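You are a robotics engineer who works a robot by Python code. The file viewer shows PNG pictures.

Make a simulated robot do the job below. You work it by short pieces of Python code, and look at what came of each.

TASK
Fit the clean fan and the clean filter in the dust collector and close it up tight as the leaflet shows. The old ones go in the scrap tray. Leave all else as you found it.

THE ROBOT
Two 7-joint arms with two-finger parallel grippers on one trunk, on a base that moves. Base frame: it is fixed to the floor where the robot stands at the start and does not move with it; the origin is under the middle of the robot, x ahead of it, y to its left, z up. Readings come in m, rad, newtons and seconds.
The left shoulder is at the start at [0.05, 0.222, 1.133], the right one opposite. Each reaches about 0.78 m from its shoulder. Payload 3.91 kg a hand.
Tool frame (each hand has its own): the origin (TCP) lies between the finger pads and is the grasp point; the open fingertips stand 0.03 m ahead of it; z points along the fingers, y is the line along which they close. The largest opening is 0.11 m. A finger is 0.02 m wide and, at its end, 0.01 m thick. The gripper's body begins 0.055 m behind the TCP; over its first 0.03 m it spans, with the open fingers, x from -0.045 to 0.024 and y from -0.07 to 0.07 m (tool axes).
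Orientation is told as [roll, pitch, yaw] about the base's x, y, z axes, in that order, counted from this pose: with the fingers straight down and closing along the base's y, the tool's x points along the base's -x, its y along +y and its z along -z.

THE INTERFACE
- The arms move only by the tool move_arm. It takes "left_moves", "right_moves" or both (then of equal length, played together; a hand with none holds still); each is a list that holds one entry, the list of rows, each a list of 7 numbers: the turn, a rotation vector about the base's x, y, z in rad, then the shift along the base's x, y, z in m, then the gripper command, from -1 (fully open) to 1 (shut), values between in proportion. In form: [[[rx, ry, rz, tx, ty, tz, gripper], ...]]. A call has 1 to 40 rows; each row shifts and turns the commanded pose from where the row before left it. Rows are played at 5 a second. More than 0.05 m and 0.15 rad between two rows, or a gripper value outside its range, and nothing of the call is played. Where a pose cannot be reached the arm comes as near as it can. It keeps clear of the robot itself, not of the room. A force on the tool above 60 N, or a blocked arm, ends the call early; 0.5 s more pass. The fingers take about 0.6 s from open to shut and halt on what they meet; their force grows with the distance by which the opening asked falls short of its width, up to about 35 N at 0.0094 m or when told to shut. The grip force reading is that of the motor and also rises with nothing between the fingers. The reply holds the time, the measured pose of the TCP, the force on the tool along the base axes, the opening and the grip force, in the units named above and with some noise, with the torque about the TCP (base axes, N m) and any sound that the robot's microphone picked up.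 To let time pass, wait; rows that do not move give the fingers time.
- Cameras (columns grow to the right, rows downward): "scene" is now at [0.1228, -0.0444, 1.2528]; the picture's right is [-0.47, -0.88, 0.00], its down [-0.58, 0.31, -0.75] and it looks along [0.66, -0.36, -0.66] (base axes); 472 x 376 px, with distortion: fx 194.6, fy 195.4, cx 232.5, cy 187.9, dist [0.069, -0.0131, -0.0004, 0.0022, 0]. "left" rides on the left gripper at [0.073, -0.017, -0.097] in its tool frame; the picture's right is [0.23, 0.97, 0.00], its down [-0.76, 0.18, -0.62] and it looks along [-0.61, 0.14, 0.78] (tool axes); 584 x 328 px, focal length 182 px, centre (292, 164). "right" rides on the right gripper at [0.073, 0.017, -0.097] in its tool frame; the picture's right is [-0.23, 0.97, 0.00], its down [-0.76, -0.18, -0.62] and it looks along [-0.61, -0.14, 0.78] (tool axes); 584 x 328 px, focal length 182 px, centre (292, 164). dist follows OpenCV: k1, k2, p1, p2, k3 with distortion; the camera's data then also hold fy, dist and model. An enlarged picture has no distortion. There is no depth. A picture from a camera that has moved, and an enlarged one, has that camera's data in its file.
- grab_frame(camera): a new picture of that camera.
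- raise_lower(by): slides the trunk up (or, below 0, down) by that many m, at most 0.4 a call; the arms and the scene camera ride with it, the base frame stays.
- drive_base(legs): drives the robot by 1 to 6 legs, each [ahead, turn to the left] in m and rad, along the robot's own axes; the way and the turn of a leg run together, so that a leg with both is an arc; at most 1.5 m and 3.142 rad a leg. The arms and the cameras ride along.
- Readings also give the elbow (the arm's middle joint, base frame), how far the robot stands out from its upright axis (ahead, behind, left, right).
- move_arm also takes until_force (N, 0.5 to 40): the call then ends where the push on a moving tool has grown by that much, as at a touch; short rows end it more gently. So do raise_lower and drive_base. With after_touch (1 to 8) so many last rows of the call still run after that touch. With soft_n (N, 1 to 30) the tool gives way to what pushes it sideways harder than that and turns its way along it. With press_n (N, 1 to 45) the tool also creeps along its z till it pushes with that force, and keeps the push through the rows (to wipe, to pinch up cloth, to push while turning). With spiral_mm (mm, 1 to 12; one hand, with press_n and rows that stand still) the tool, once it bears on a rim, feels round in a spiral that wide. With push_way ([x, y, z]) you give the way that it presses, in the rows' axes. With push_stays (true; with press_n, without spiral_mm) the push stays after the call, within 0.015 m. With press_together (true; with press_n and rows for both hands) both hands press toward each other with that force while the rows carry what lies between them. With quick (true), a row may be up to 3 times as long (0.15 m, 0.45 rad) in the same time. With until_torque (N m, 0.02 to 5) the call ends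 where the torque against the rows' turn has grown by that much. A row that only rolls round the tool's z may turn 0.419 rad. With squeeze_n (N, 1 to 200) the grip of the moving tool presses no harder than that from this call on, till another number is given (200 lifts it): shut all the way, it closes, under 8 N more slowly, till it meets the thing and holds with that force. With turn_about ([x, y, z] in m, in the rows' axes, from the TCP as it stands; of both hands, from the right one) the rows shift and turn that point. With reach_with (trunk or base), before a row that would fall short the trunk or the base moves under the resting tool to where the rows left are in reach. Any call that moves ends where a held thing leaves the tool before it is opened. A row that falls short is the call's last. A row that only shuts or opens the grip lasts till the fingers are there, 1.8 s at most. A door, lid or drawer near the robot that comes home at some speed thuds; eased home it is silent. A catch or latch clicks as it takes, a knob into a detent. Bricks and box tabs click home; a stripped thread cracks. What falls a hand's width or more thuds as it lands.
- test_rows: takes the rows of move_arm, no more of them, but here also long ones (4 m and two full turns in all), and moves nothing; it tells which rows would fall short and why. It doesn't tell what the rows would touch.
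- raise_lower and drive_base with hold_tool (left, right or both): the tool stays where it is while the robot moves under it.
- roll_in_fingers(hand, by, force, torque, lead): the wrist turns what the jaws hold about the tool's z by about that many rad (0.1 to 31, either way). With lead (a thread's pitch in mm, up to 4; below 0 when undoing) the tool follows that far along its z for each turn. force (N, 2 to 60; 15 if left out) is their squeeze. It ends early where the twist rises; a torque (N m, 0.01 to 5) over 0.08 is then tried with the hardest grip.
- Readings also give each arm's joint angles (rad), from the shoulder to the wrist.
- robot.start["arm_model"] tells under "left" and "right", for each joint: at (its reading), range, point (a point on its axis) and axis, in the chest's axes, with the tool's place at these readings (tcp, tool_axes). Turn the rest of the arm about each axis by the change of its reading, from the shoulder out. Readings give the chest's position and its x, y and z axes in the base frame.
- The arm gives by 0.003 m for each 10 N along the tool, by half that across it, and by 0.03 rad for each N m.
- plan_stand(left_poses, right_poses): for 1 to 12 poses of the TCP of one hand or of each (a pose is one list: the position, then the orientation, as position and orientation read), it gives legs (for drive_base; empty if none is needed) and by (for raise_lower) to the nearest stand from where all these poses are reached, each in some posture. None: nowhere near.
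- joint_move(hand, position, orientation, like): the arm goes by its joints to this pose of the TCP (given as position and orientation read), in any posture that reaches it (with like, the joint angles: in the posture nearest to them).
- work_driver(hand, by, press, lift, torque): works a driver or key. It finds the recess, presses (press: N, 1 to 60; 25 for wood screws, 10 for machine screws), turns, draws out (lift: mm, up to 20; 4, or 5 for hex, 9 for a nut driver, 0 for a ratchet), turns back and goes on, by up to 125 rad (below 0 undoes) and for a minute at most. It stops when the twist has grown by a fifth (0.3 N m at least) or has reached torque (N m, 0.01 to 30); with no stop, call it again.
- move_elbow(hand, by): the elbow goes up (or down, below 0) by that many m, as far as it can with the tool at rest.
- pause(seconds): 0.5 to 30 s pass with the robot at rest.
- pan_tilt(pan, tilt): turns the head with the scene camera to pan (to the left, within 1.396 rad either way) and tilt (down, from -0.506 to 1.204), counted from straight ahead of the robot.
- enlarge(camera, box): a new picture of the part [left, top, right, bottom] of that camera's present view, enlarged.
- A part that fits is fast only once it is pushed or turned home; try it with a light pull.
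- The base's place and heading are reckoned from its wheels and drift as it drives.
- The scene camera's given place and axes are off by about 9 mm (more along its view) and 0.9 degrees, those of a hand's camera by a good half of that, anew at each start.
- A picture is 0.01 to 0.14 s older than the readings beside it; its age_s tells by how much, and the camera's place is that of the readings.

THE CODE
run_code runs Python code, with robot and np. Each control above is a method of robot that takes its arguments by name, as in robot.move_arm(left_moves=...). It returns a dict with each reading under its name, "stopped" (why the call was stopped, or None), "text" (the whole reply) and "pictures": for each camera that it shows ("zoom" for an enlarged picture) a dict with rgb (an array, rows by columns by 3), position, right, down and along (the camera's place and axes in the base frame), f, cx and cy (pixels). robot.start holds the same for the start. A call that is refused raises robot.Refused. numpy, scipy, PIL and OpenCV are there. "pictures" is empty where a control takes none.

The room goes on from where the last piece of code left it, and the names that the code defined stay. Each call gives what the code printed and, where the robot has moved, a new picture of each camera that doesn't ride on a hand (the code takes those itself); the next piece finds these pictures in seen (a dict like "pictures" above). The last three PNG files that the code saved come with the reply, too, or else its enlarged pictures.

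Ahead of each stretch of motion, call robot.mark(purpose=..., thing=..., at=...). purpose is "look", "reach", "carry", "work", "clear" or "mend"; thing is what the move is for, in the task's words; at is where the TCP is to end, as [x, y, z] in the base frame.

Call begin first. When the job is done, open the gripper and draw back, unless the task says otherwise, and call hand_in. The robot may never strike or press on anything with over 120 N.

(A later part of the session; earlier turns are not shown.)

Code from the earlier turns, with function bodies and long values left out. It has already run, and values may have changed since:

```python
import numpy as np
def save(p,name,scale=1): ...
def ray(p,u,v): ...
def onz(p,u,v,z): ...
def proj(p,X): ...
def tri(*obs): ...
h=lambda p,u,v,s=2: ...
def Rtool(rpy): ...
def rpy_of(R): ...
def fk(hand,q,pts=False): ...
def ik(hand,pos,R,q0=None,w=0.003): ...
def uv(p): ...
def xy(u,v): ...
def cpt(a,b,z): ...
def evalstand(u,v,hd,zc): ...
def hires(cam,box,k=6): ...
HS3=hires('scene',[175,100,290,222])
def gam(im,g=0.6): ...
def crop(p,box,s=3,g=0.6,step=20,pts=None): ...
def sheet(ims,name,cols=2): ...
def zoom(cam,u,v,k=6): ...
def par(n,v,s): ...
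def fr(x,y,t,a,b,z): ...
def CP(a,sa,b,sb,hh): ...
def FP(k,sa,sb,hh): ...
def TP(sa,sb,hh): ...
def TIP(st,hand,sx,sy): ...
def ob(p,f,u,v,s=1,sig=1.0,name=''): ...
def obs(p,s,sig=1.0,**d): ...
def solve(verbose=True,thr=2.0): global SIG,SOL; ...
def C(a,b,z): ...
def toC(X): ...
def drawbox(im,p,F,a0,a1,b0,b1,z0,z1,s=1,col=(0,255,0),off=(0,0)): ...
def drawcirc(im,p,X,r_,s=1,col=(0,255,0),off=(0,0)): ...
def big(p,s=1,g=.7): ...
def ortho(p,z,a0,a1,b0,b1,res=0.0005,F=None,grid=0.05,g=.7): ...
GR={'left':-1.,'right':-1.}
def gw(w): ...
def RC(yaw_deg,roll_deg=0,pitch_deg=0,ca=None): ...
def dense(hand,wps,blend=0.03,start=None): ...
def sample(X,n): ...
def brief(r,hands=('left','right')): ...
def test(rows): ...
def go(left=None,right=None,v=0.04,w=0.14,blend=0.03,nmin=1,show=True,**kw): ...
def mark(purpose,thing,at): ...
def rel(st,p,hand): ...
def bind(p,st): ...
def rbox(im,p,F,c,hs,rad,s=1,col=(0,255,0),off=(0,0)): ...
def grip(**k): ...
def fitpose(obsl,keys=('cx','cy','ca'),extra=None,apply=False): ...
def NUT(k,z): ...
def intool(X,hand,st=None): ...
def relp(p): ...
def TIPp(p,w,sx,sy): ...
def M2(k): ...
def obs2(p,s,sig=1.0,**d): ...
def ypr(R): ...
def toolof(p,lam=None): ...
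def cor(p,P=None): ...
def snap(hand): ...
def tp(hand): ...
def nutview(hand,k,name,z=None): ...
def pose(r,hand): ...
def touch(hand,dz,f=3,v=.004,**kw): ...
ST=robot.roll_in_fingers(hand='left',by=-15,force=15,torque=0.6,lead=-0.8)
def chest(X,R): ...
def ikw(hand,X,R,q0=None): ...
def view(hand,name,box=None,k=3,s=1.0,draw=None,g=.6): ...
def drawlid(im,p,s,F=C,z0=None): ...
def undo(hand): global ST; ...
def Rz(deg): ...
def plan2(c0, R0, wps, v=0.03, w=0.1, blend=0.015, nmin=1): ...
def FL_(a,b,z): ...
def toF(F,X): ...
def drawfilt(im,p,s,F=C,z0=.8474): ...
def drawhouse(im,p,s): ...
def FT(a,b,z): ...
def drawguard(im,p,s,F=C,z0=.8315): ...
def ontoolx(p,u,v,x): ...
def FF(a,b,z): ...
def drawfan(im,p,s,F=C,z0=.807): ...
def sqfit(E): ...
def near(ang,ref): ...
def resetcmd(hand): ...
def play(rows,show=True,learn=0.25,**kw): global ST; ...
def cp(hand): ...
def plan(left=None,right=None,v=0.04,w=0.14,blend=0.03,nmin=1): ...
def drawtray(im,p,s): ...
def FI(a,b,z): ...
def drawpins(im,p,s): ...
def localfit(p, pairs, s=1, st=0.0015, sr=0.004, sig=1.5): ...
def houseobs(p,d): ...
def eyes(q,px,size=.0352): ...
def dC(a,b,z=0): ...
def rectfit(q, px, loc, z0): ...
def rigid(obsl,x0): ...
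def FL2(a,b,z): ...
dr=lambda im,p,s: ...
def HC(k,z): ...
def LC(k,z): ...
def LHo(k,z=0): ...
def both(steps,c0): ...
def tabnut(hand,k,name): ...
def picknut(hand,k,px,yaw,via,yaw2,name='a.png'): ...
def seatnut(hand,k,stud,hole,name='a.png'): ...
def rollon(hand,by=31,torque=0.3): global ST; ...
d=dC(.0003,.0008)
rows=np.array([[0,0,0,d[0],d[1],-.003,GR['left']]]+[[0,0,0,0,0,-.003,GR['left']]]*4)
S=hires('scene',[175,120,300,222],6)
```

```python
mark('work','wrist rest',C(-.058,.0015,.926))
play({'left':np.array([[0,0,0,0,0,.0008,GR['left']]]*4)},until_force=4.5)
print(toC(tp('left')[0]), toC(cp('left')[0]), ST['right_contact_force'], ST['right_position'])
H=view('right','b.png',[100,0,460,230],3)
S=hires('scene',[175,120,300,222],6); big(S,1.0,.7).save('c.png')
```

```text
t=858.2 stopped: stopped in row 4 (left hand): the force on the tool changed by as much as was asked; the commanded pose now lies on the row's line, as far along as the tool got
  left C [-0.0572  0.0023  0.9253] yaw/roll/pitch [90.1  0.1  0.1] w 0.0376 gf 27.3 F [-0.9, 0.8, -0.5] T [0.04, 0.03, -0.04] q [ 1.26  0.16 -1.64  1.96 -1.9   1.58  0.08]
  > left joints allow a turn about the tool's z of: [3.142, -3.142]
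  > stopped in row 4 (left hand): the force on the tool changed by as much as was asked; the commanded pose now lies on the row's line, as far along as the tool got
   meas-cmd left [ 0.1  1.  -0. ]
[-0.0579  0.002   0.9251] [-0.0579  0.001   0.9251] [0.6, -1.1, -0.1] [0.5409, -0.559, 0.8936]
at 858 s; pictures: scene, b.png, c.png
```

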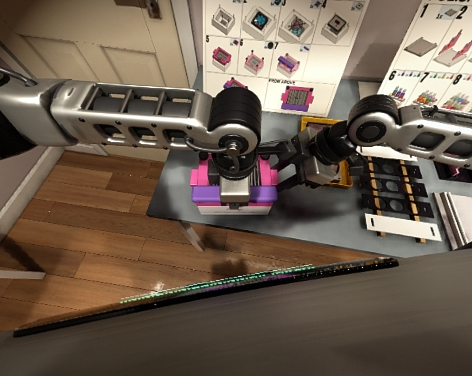

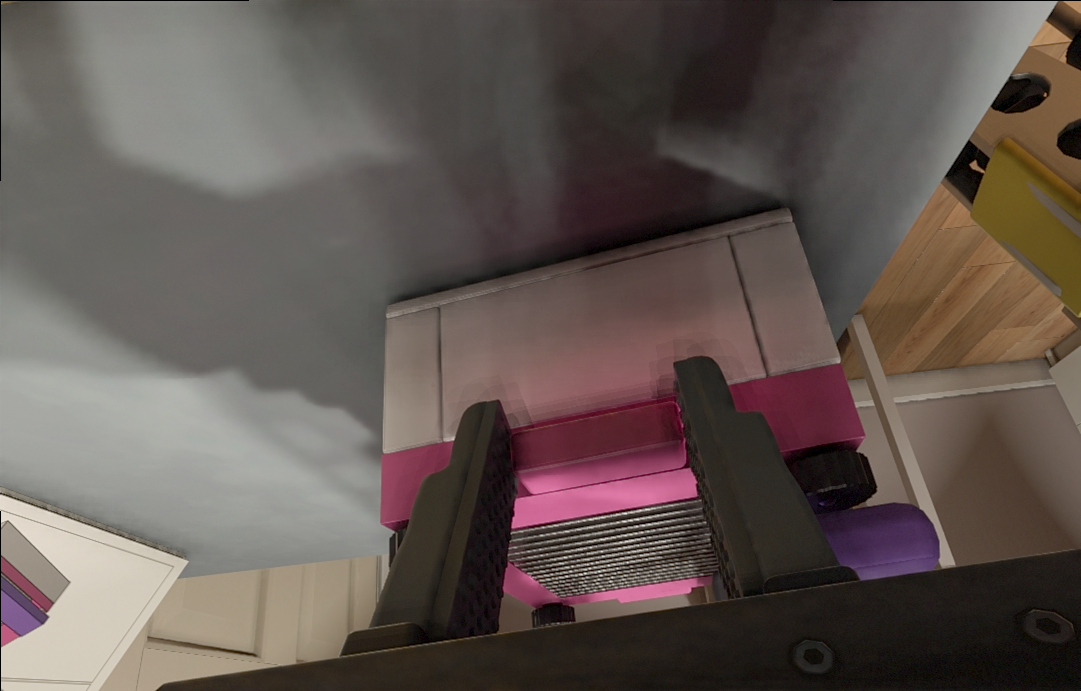

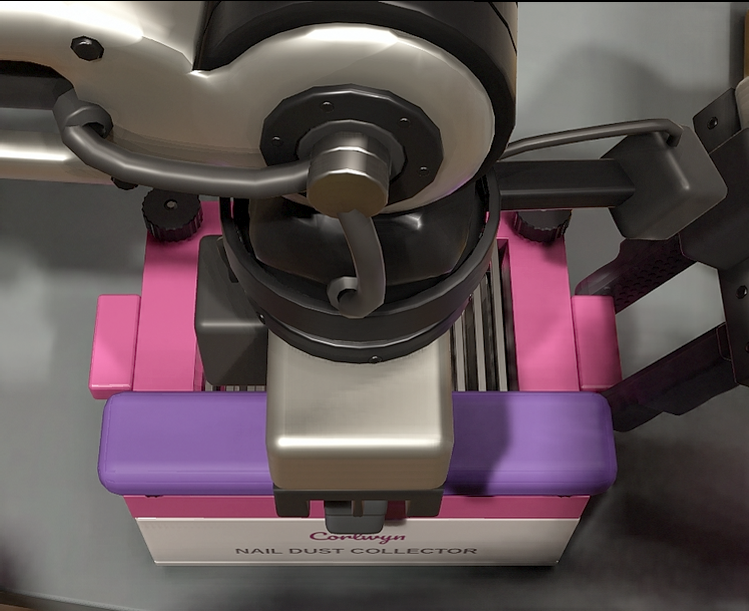

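```python
pl,Rl=cp('left'); pr,Rr=cp('right')
L=[(pl+[0,0,.05],Rl,gw(.056)),(C(-.04,.10,1.0),Rl,gw(.08)),(C(-.03,.20,1.0),Rl,-1)]
Rw=[(pr-Rr[:,2]*.06,Rr,gw(.056)),(pr-Rr[:,2]*.11+dC(-.01,-.05),Rr,-1)]
rows=plan(left=L,right=Rw,v=.035)
print({k:v.shape for k,v in rows.items()}); print(test(rows))
print(rows['left'].round(3)); print(rows['right'].round(3))
```

```text
{'left': (9, 7), 'right': (9, 7)}
9 rows: every row is in reach
None
[[ 0.     0.     0.     0.     0.     0.013  0.727]
 [ 0.     0.     0.     0.001  0.002  0.028  0.164]
 [ 0.     0.     0.     0.007  0.022  0.015 -0.129]
 [ 0.     0.     0.     0.01   0.031  0.008 -0.271]
 [ 0.     0.     0.     0.01   0.031  0.008 -0.415]
 [ 0.     0.     0.     0.008  0.032  0.003 -0.584]
 [ 0.     0.     0.     0.008  0.033  0.    -0.767]
 [ 0.     0.     0.     0.007  0.029  0.    -0.927]
 [ 0.     0.     0.     0.003  0.013  0.    -1.   ]]
[[ 0.     0.     0.    -0.001 -0.004  0.007  0.868]
 [ 0.     0.     0.    -0.001 -0.008  0.015  0.578]
 [ 0.     0.     0.    -0.001 -0.01   0.017  0.251]
 [ 0.     0.     0.    -0.002 -0.012  0.014 -0.042]
 [ 0.     0.     0.    -0.004 -0.015  0.011 -0.28 ]
 [ 0.     0.     0.    -0.004 -0.016  0.01  -0.5  ]
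 [ 0.     0.     0.    -0.004 -0.016  0.01  -0.719]
 [ 0.     0.     0.    -0.004 -0.014  0.008 -0.912]
 [ 0.     0.     0.    -0.002 -0.007  0.004 -1.   ]]
at 858 s; pictures: scene
```

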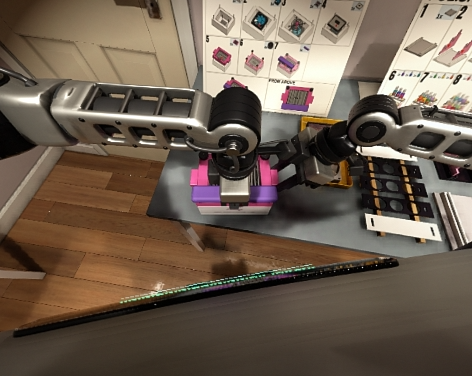

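```python
mark('clear','wrist rest',C(-.03,.20,1.0))
grip(left=gw(.056),right=gw(.058))
pl,Rl=cp('left'); pr,Rr=cp('right')
L=[(pl+[0,0,.055],Rl,gw(.058)),(C(-.04,.10,1.0),Rl,gw(.08)),(C(-.03,.20,1.0),Rl,-1)]
Rw=[(pr-Rr[:,2]*.06,Rr,gw(.062)),(pr-Rr[:,2]*.12+dC(-.01,-.06),Rr,-1)]
if ST['left_width']>.05 and ST['right_width']>.05:
    go(left=L,right=Rw,v=.035)
    S=hires('scene',[175,120,300,222],6); big(S,1.3,.7).save('a.png')
    S2=hires('scene',[150,0,400,240],4); big(S2,1.0,.7).save('b.png')
    view('right','c.png',[0,0,584,328],2)
```

```text
t=858.8 stopped: None
  left C [-0.0559  0.0001  0.9247] yaw/roll/pitch [90.1  0.1  0.1] w 0.0565 gf 0.1 F [-0.8, 0.0, 1.1] T [0.0, -0.02, 0.02] q [ 1.26  0.15 -1.64  1.95 -1.89  1.58  0.08]
  right C [ 0.0005 -0.1131  0.8937] yaw/roll/pitch [90.  30.1 -0.2] w 0.0585 gf 0.0 F [-0.6, -0.4, 0.0] T [-0.02, 0.0, 0.0] q [ 0.54  1.12 -1.    2.21  1.26 -1.02 -0.51]
  > left_mean force: [-0.23, -0.34, -0.02]
  > right_mean force: [0.07, -0.21, -0.05]
  > left joints allow a turn about the tool's z of: [3.142, -3.142]
  > right joints allow a turn about the tool's z of: [4.014, -2.443]
   meas-cmd left [ 1.1 -1.4 -0.6]
   meas-cmd right [2.1 1.4 0.2]
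t=861.1 stopped: None
  left C [-0.0273  0.2005  0.9999] yaw/roll/pitch [89.9 -0.2  0.1] w 0.1101 gf 0.0 F [-0.8, 1.0, 0.7] T [-0.02, -0.01, 0.0] q [ 1.38  0.84 -1.4   2.2  -1.66  1.67 -0.39]
  right C [-0.0094 -0.2351  0.9971] yaw/roll/pitch [89.8 30.  -0.2] w 0.1097 gf 0.0 F [0.2, 0.4, 0.3] T [-0.01, 0.0, 0.02] q [ 0.61  1.73 -0.84  2.31  1.96 -0.97 -0.96]
  > left joints allow a turn about the tool's z of: [2.618, -3.316]
  > right joints allow a turn about the tool's z of: [4.712, -1.92]
   meas-cmd left [ 1.5  0.1 -0.1]
   meas-cmd right [ 1.4 -0.3 -0.2]
at 861 s; pictures: scene, a.png, b.png, c.png
```

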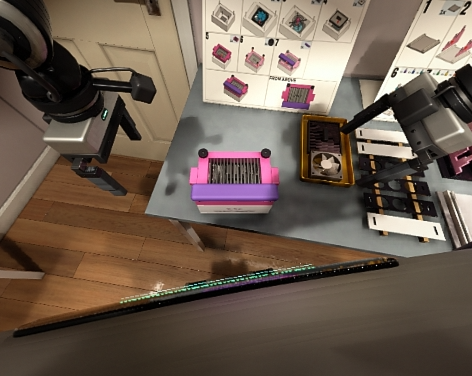

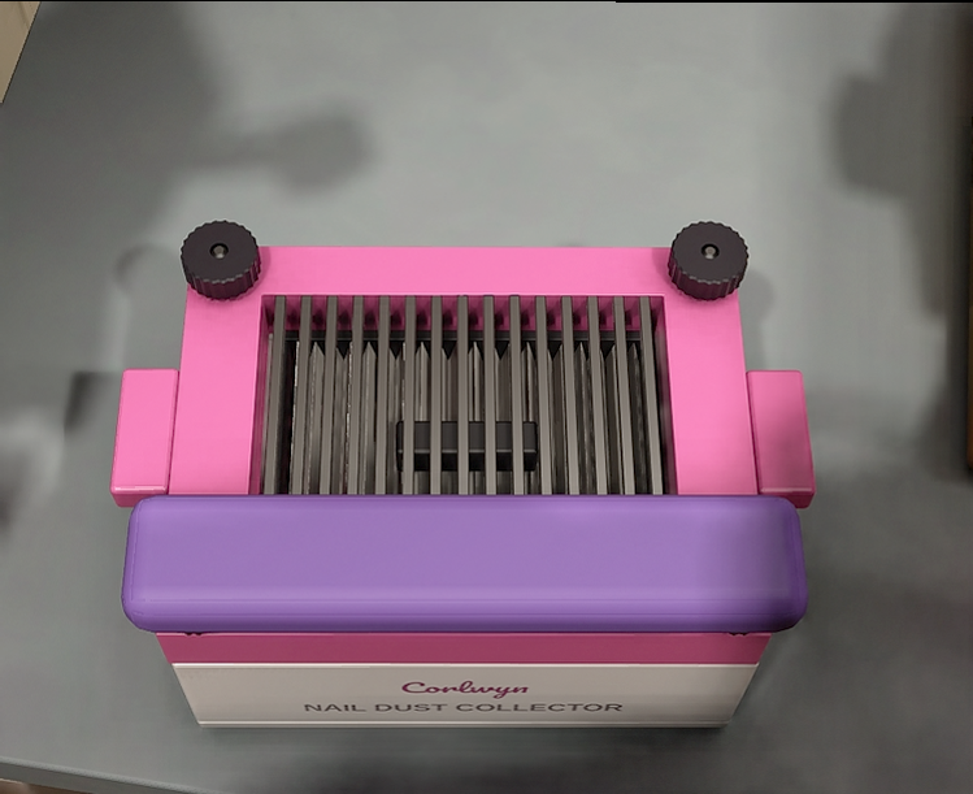

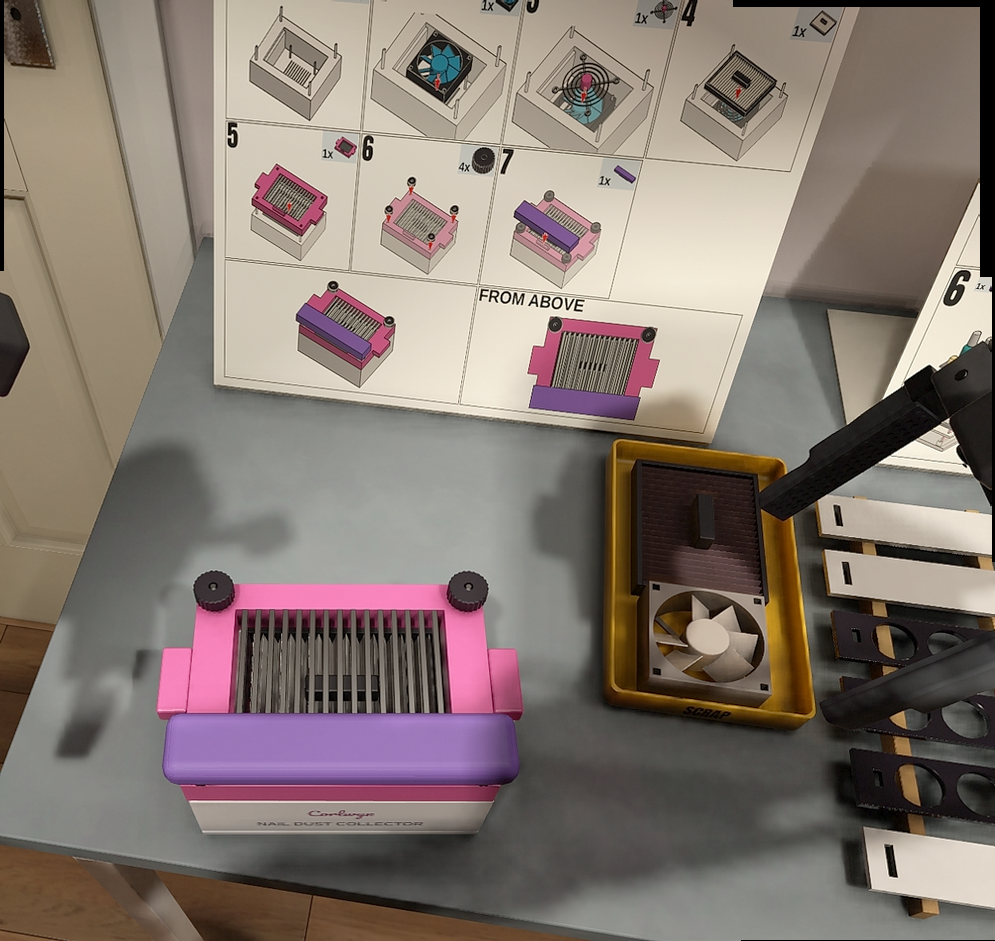

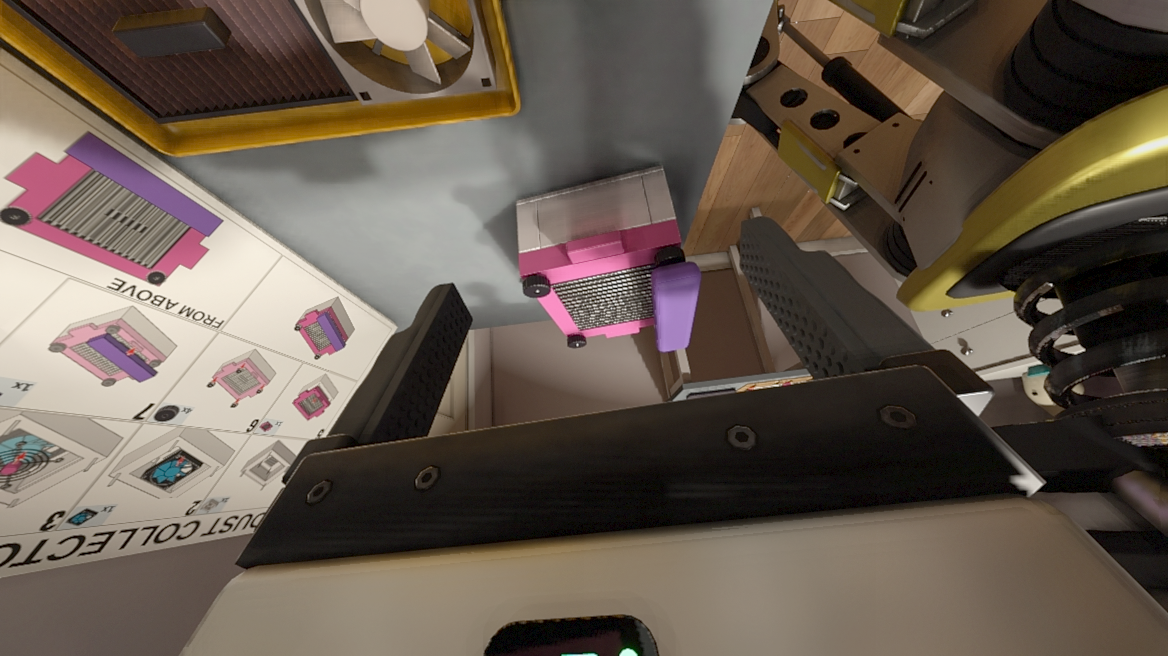

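```python
try:
    im=big(HS3,1.0,.7); rbox(im,HS3,C,(-.0575,0,.908),(.0185,.092,.0095),.006,1.0); print(im.size); im.save('a.png')
except Exception as e: print(e)
im=big(S,1.3,.7); rbox(im,S,C,(-.0575,0,.908),(.0185,.092,.0095),.006,1.3); im.save('b.png')
S3=hires('scene',[290,105,365,195],6); big(S3,1.5,.7).save('c.png')
```

```text
(690, 728)
at 861 s; pictures: a.png, b.png, c.png
```

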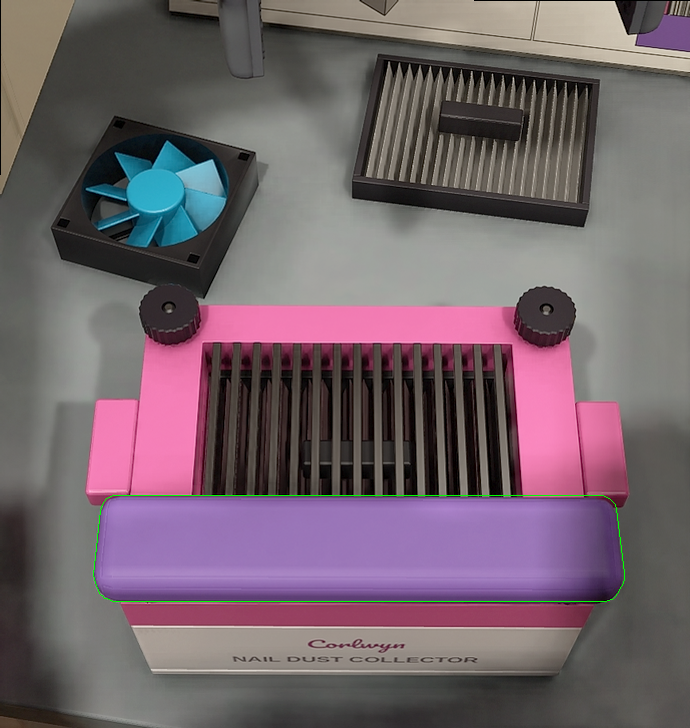

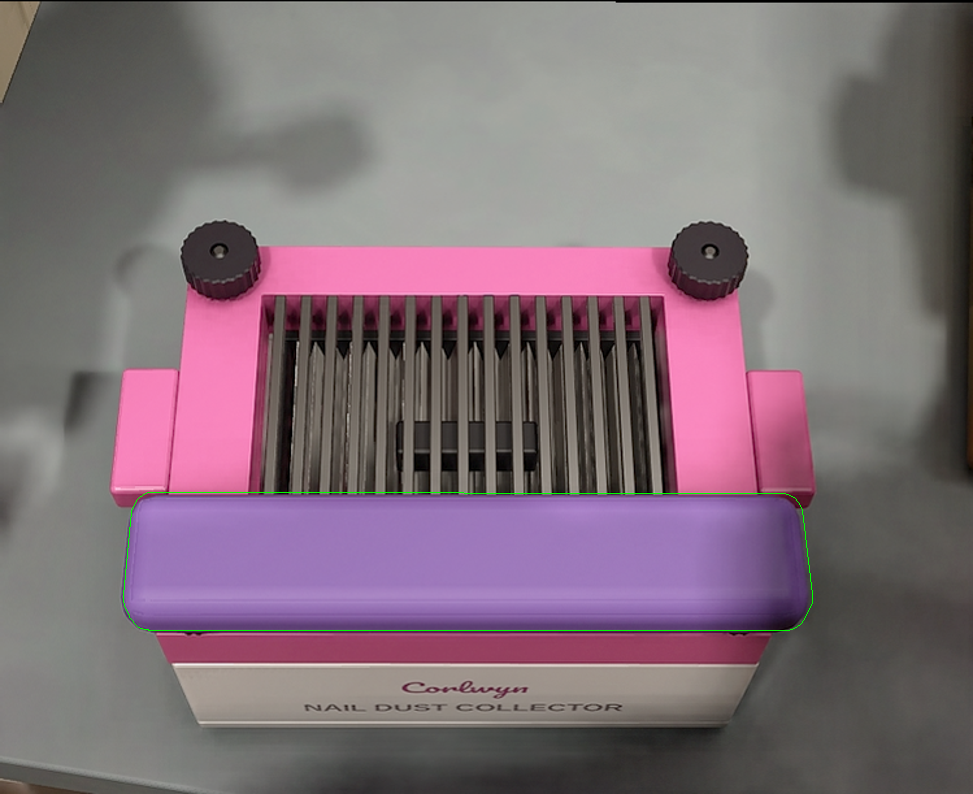

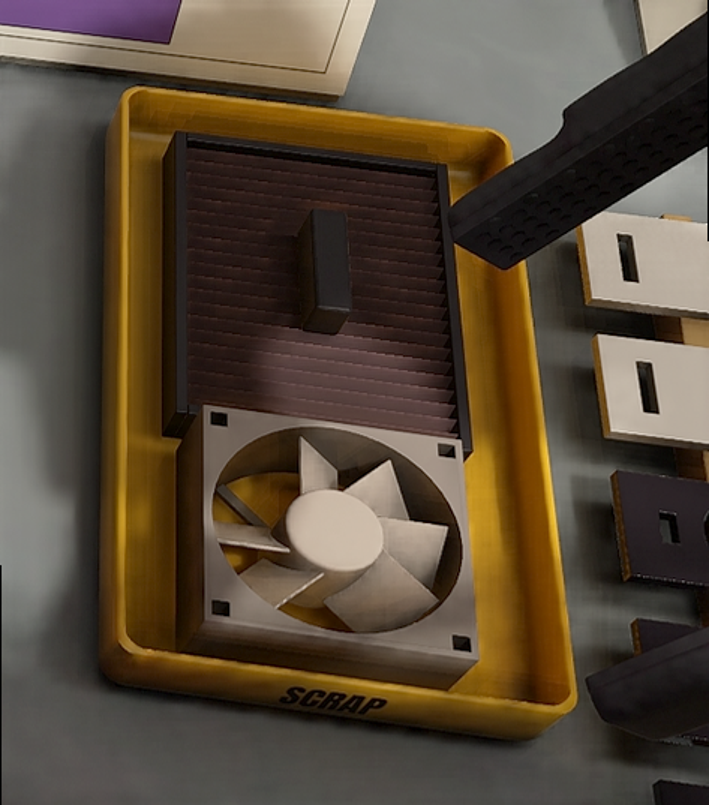

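Request:
hand_in()

```text
Handed in.
```

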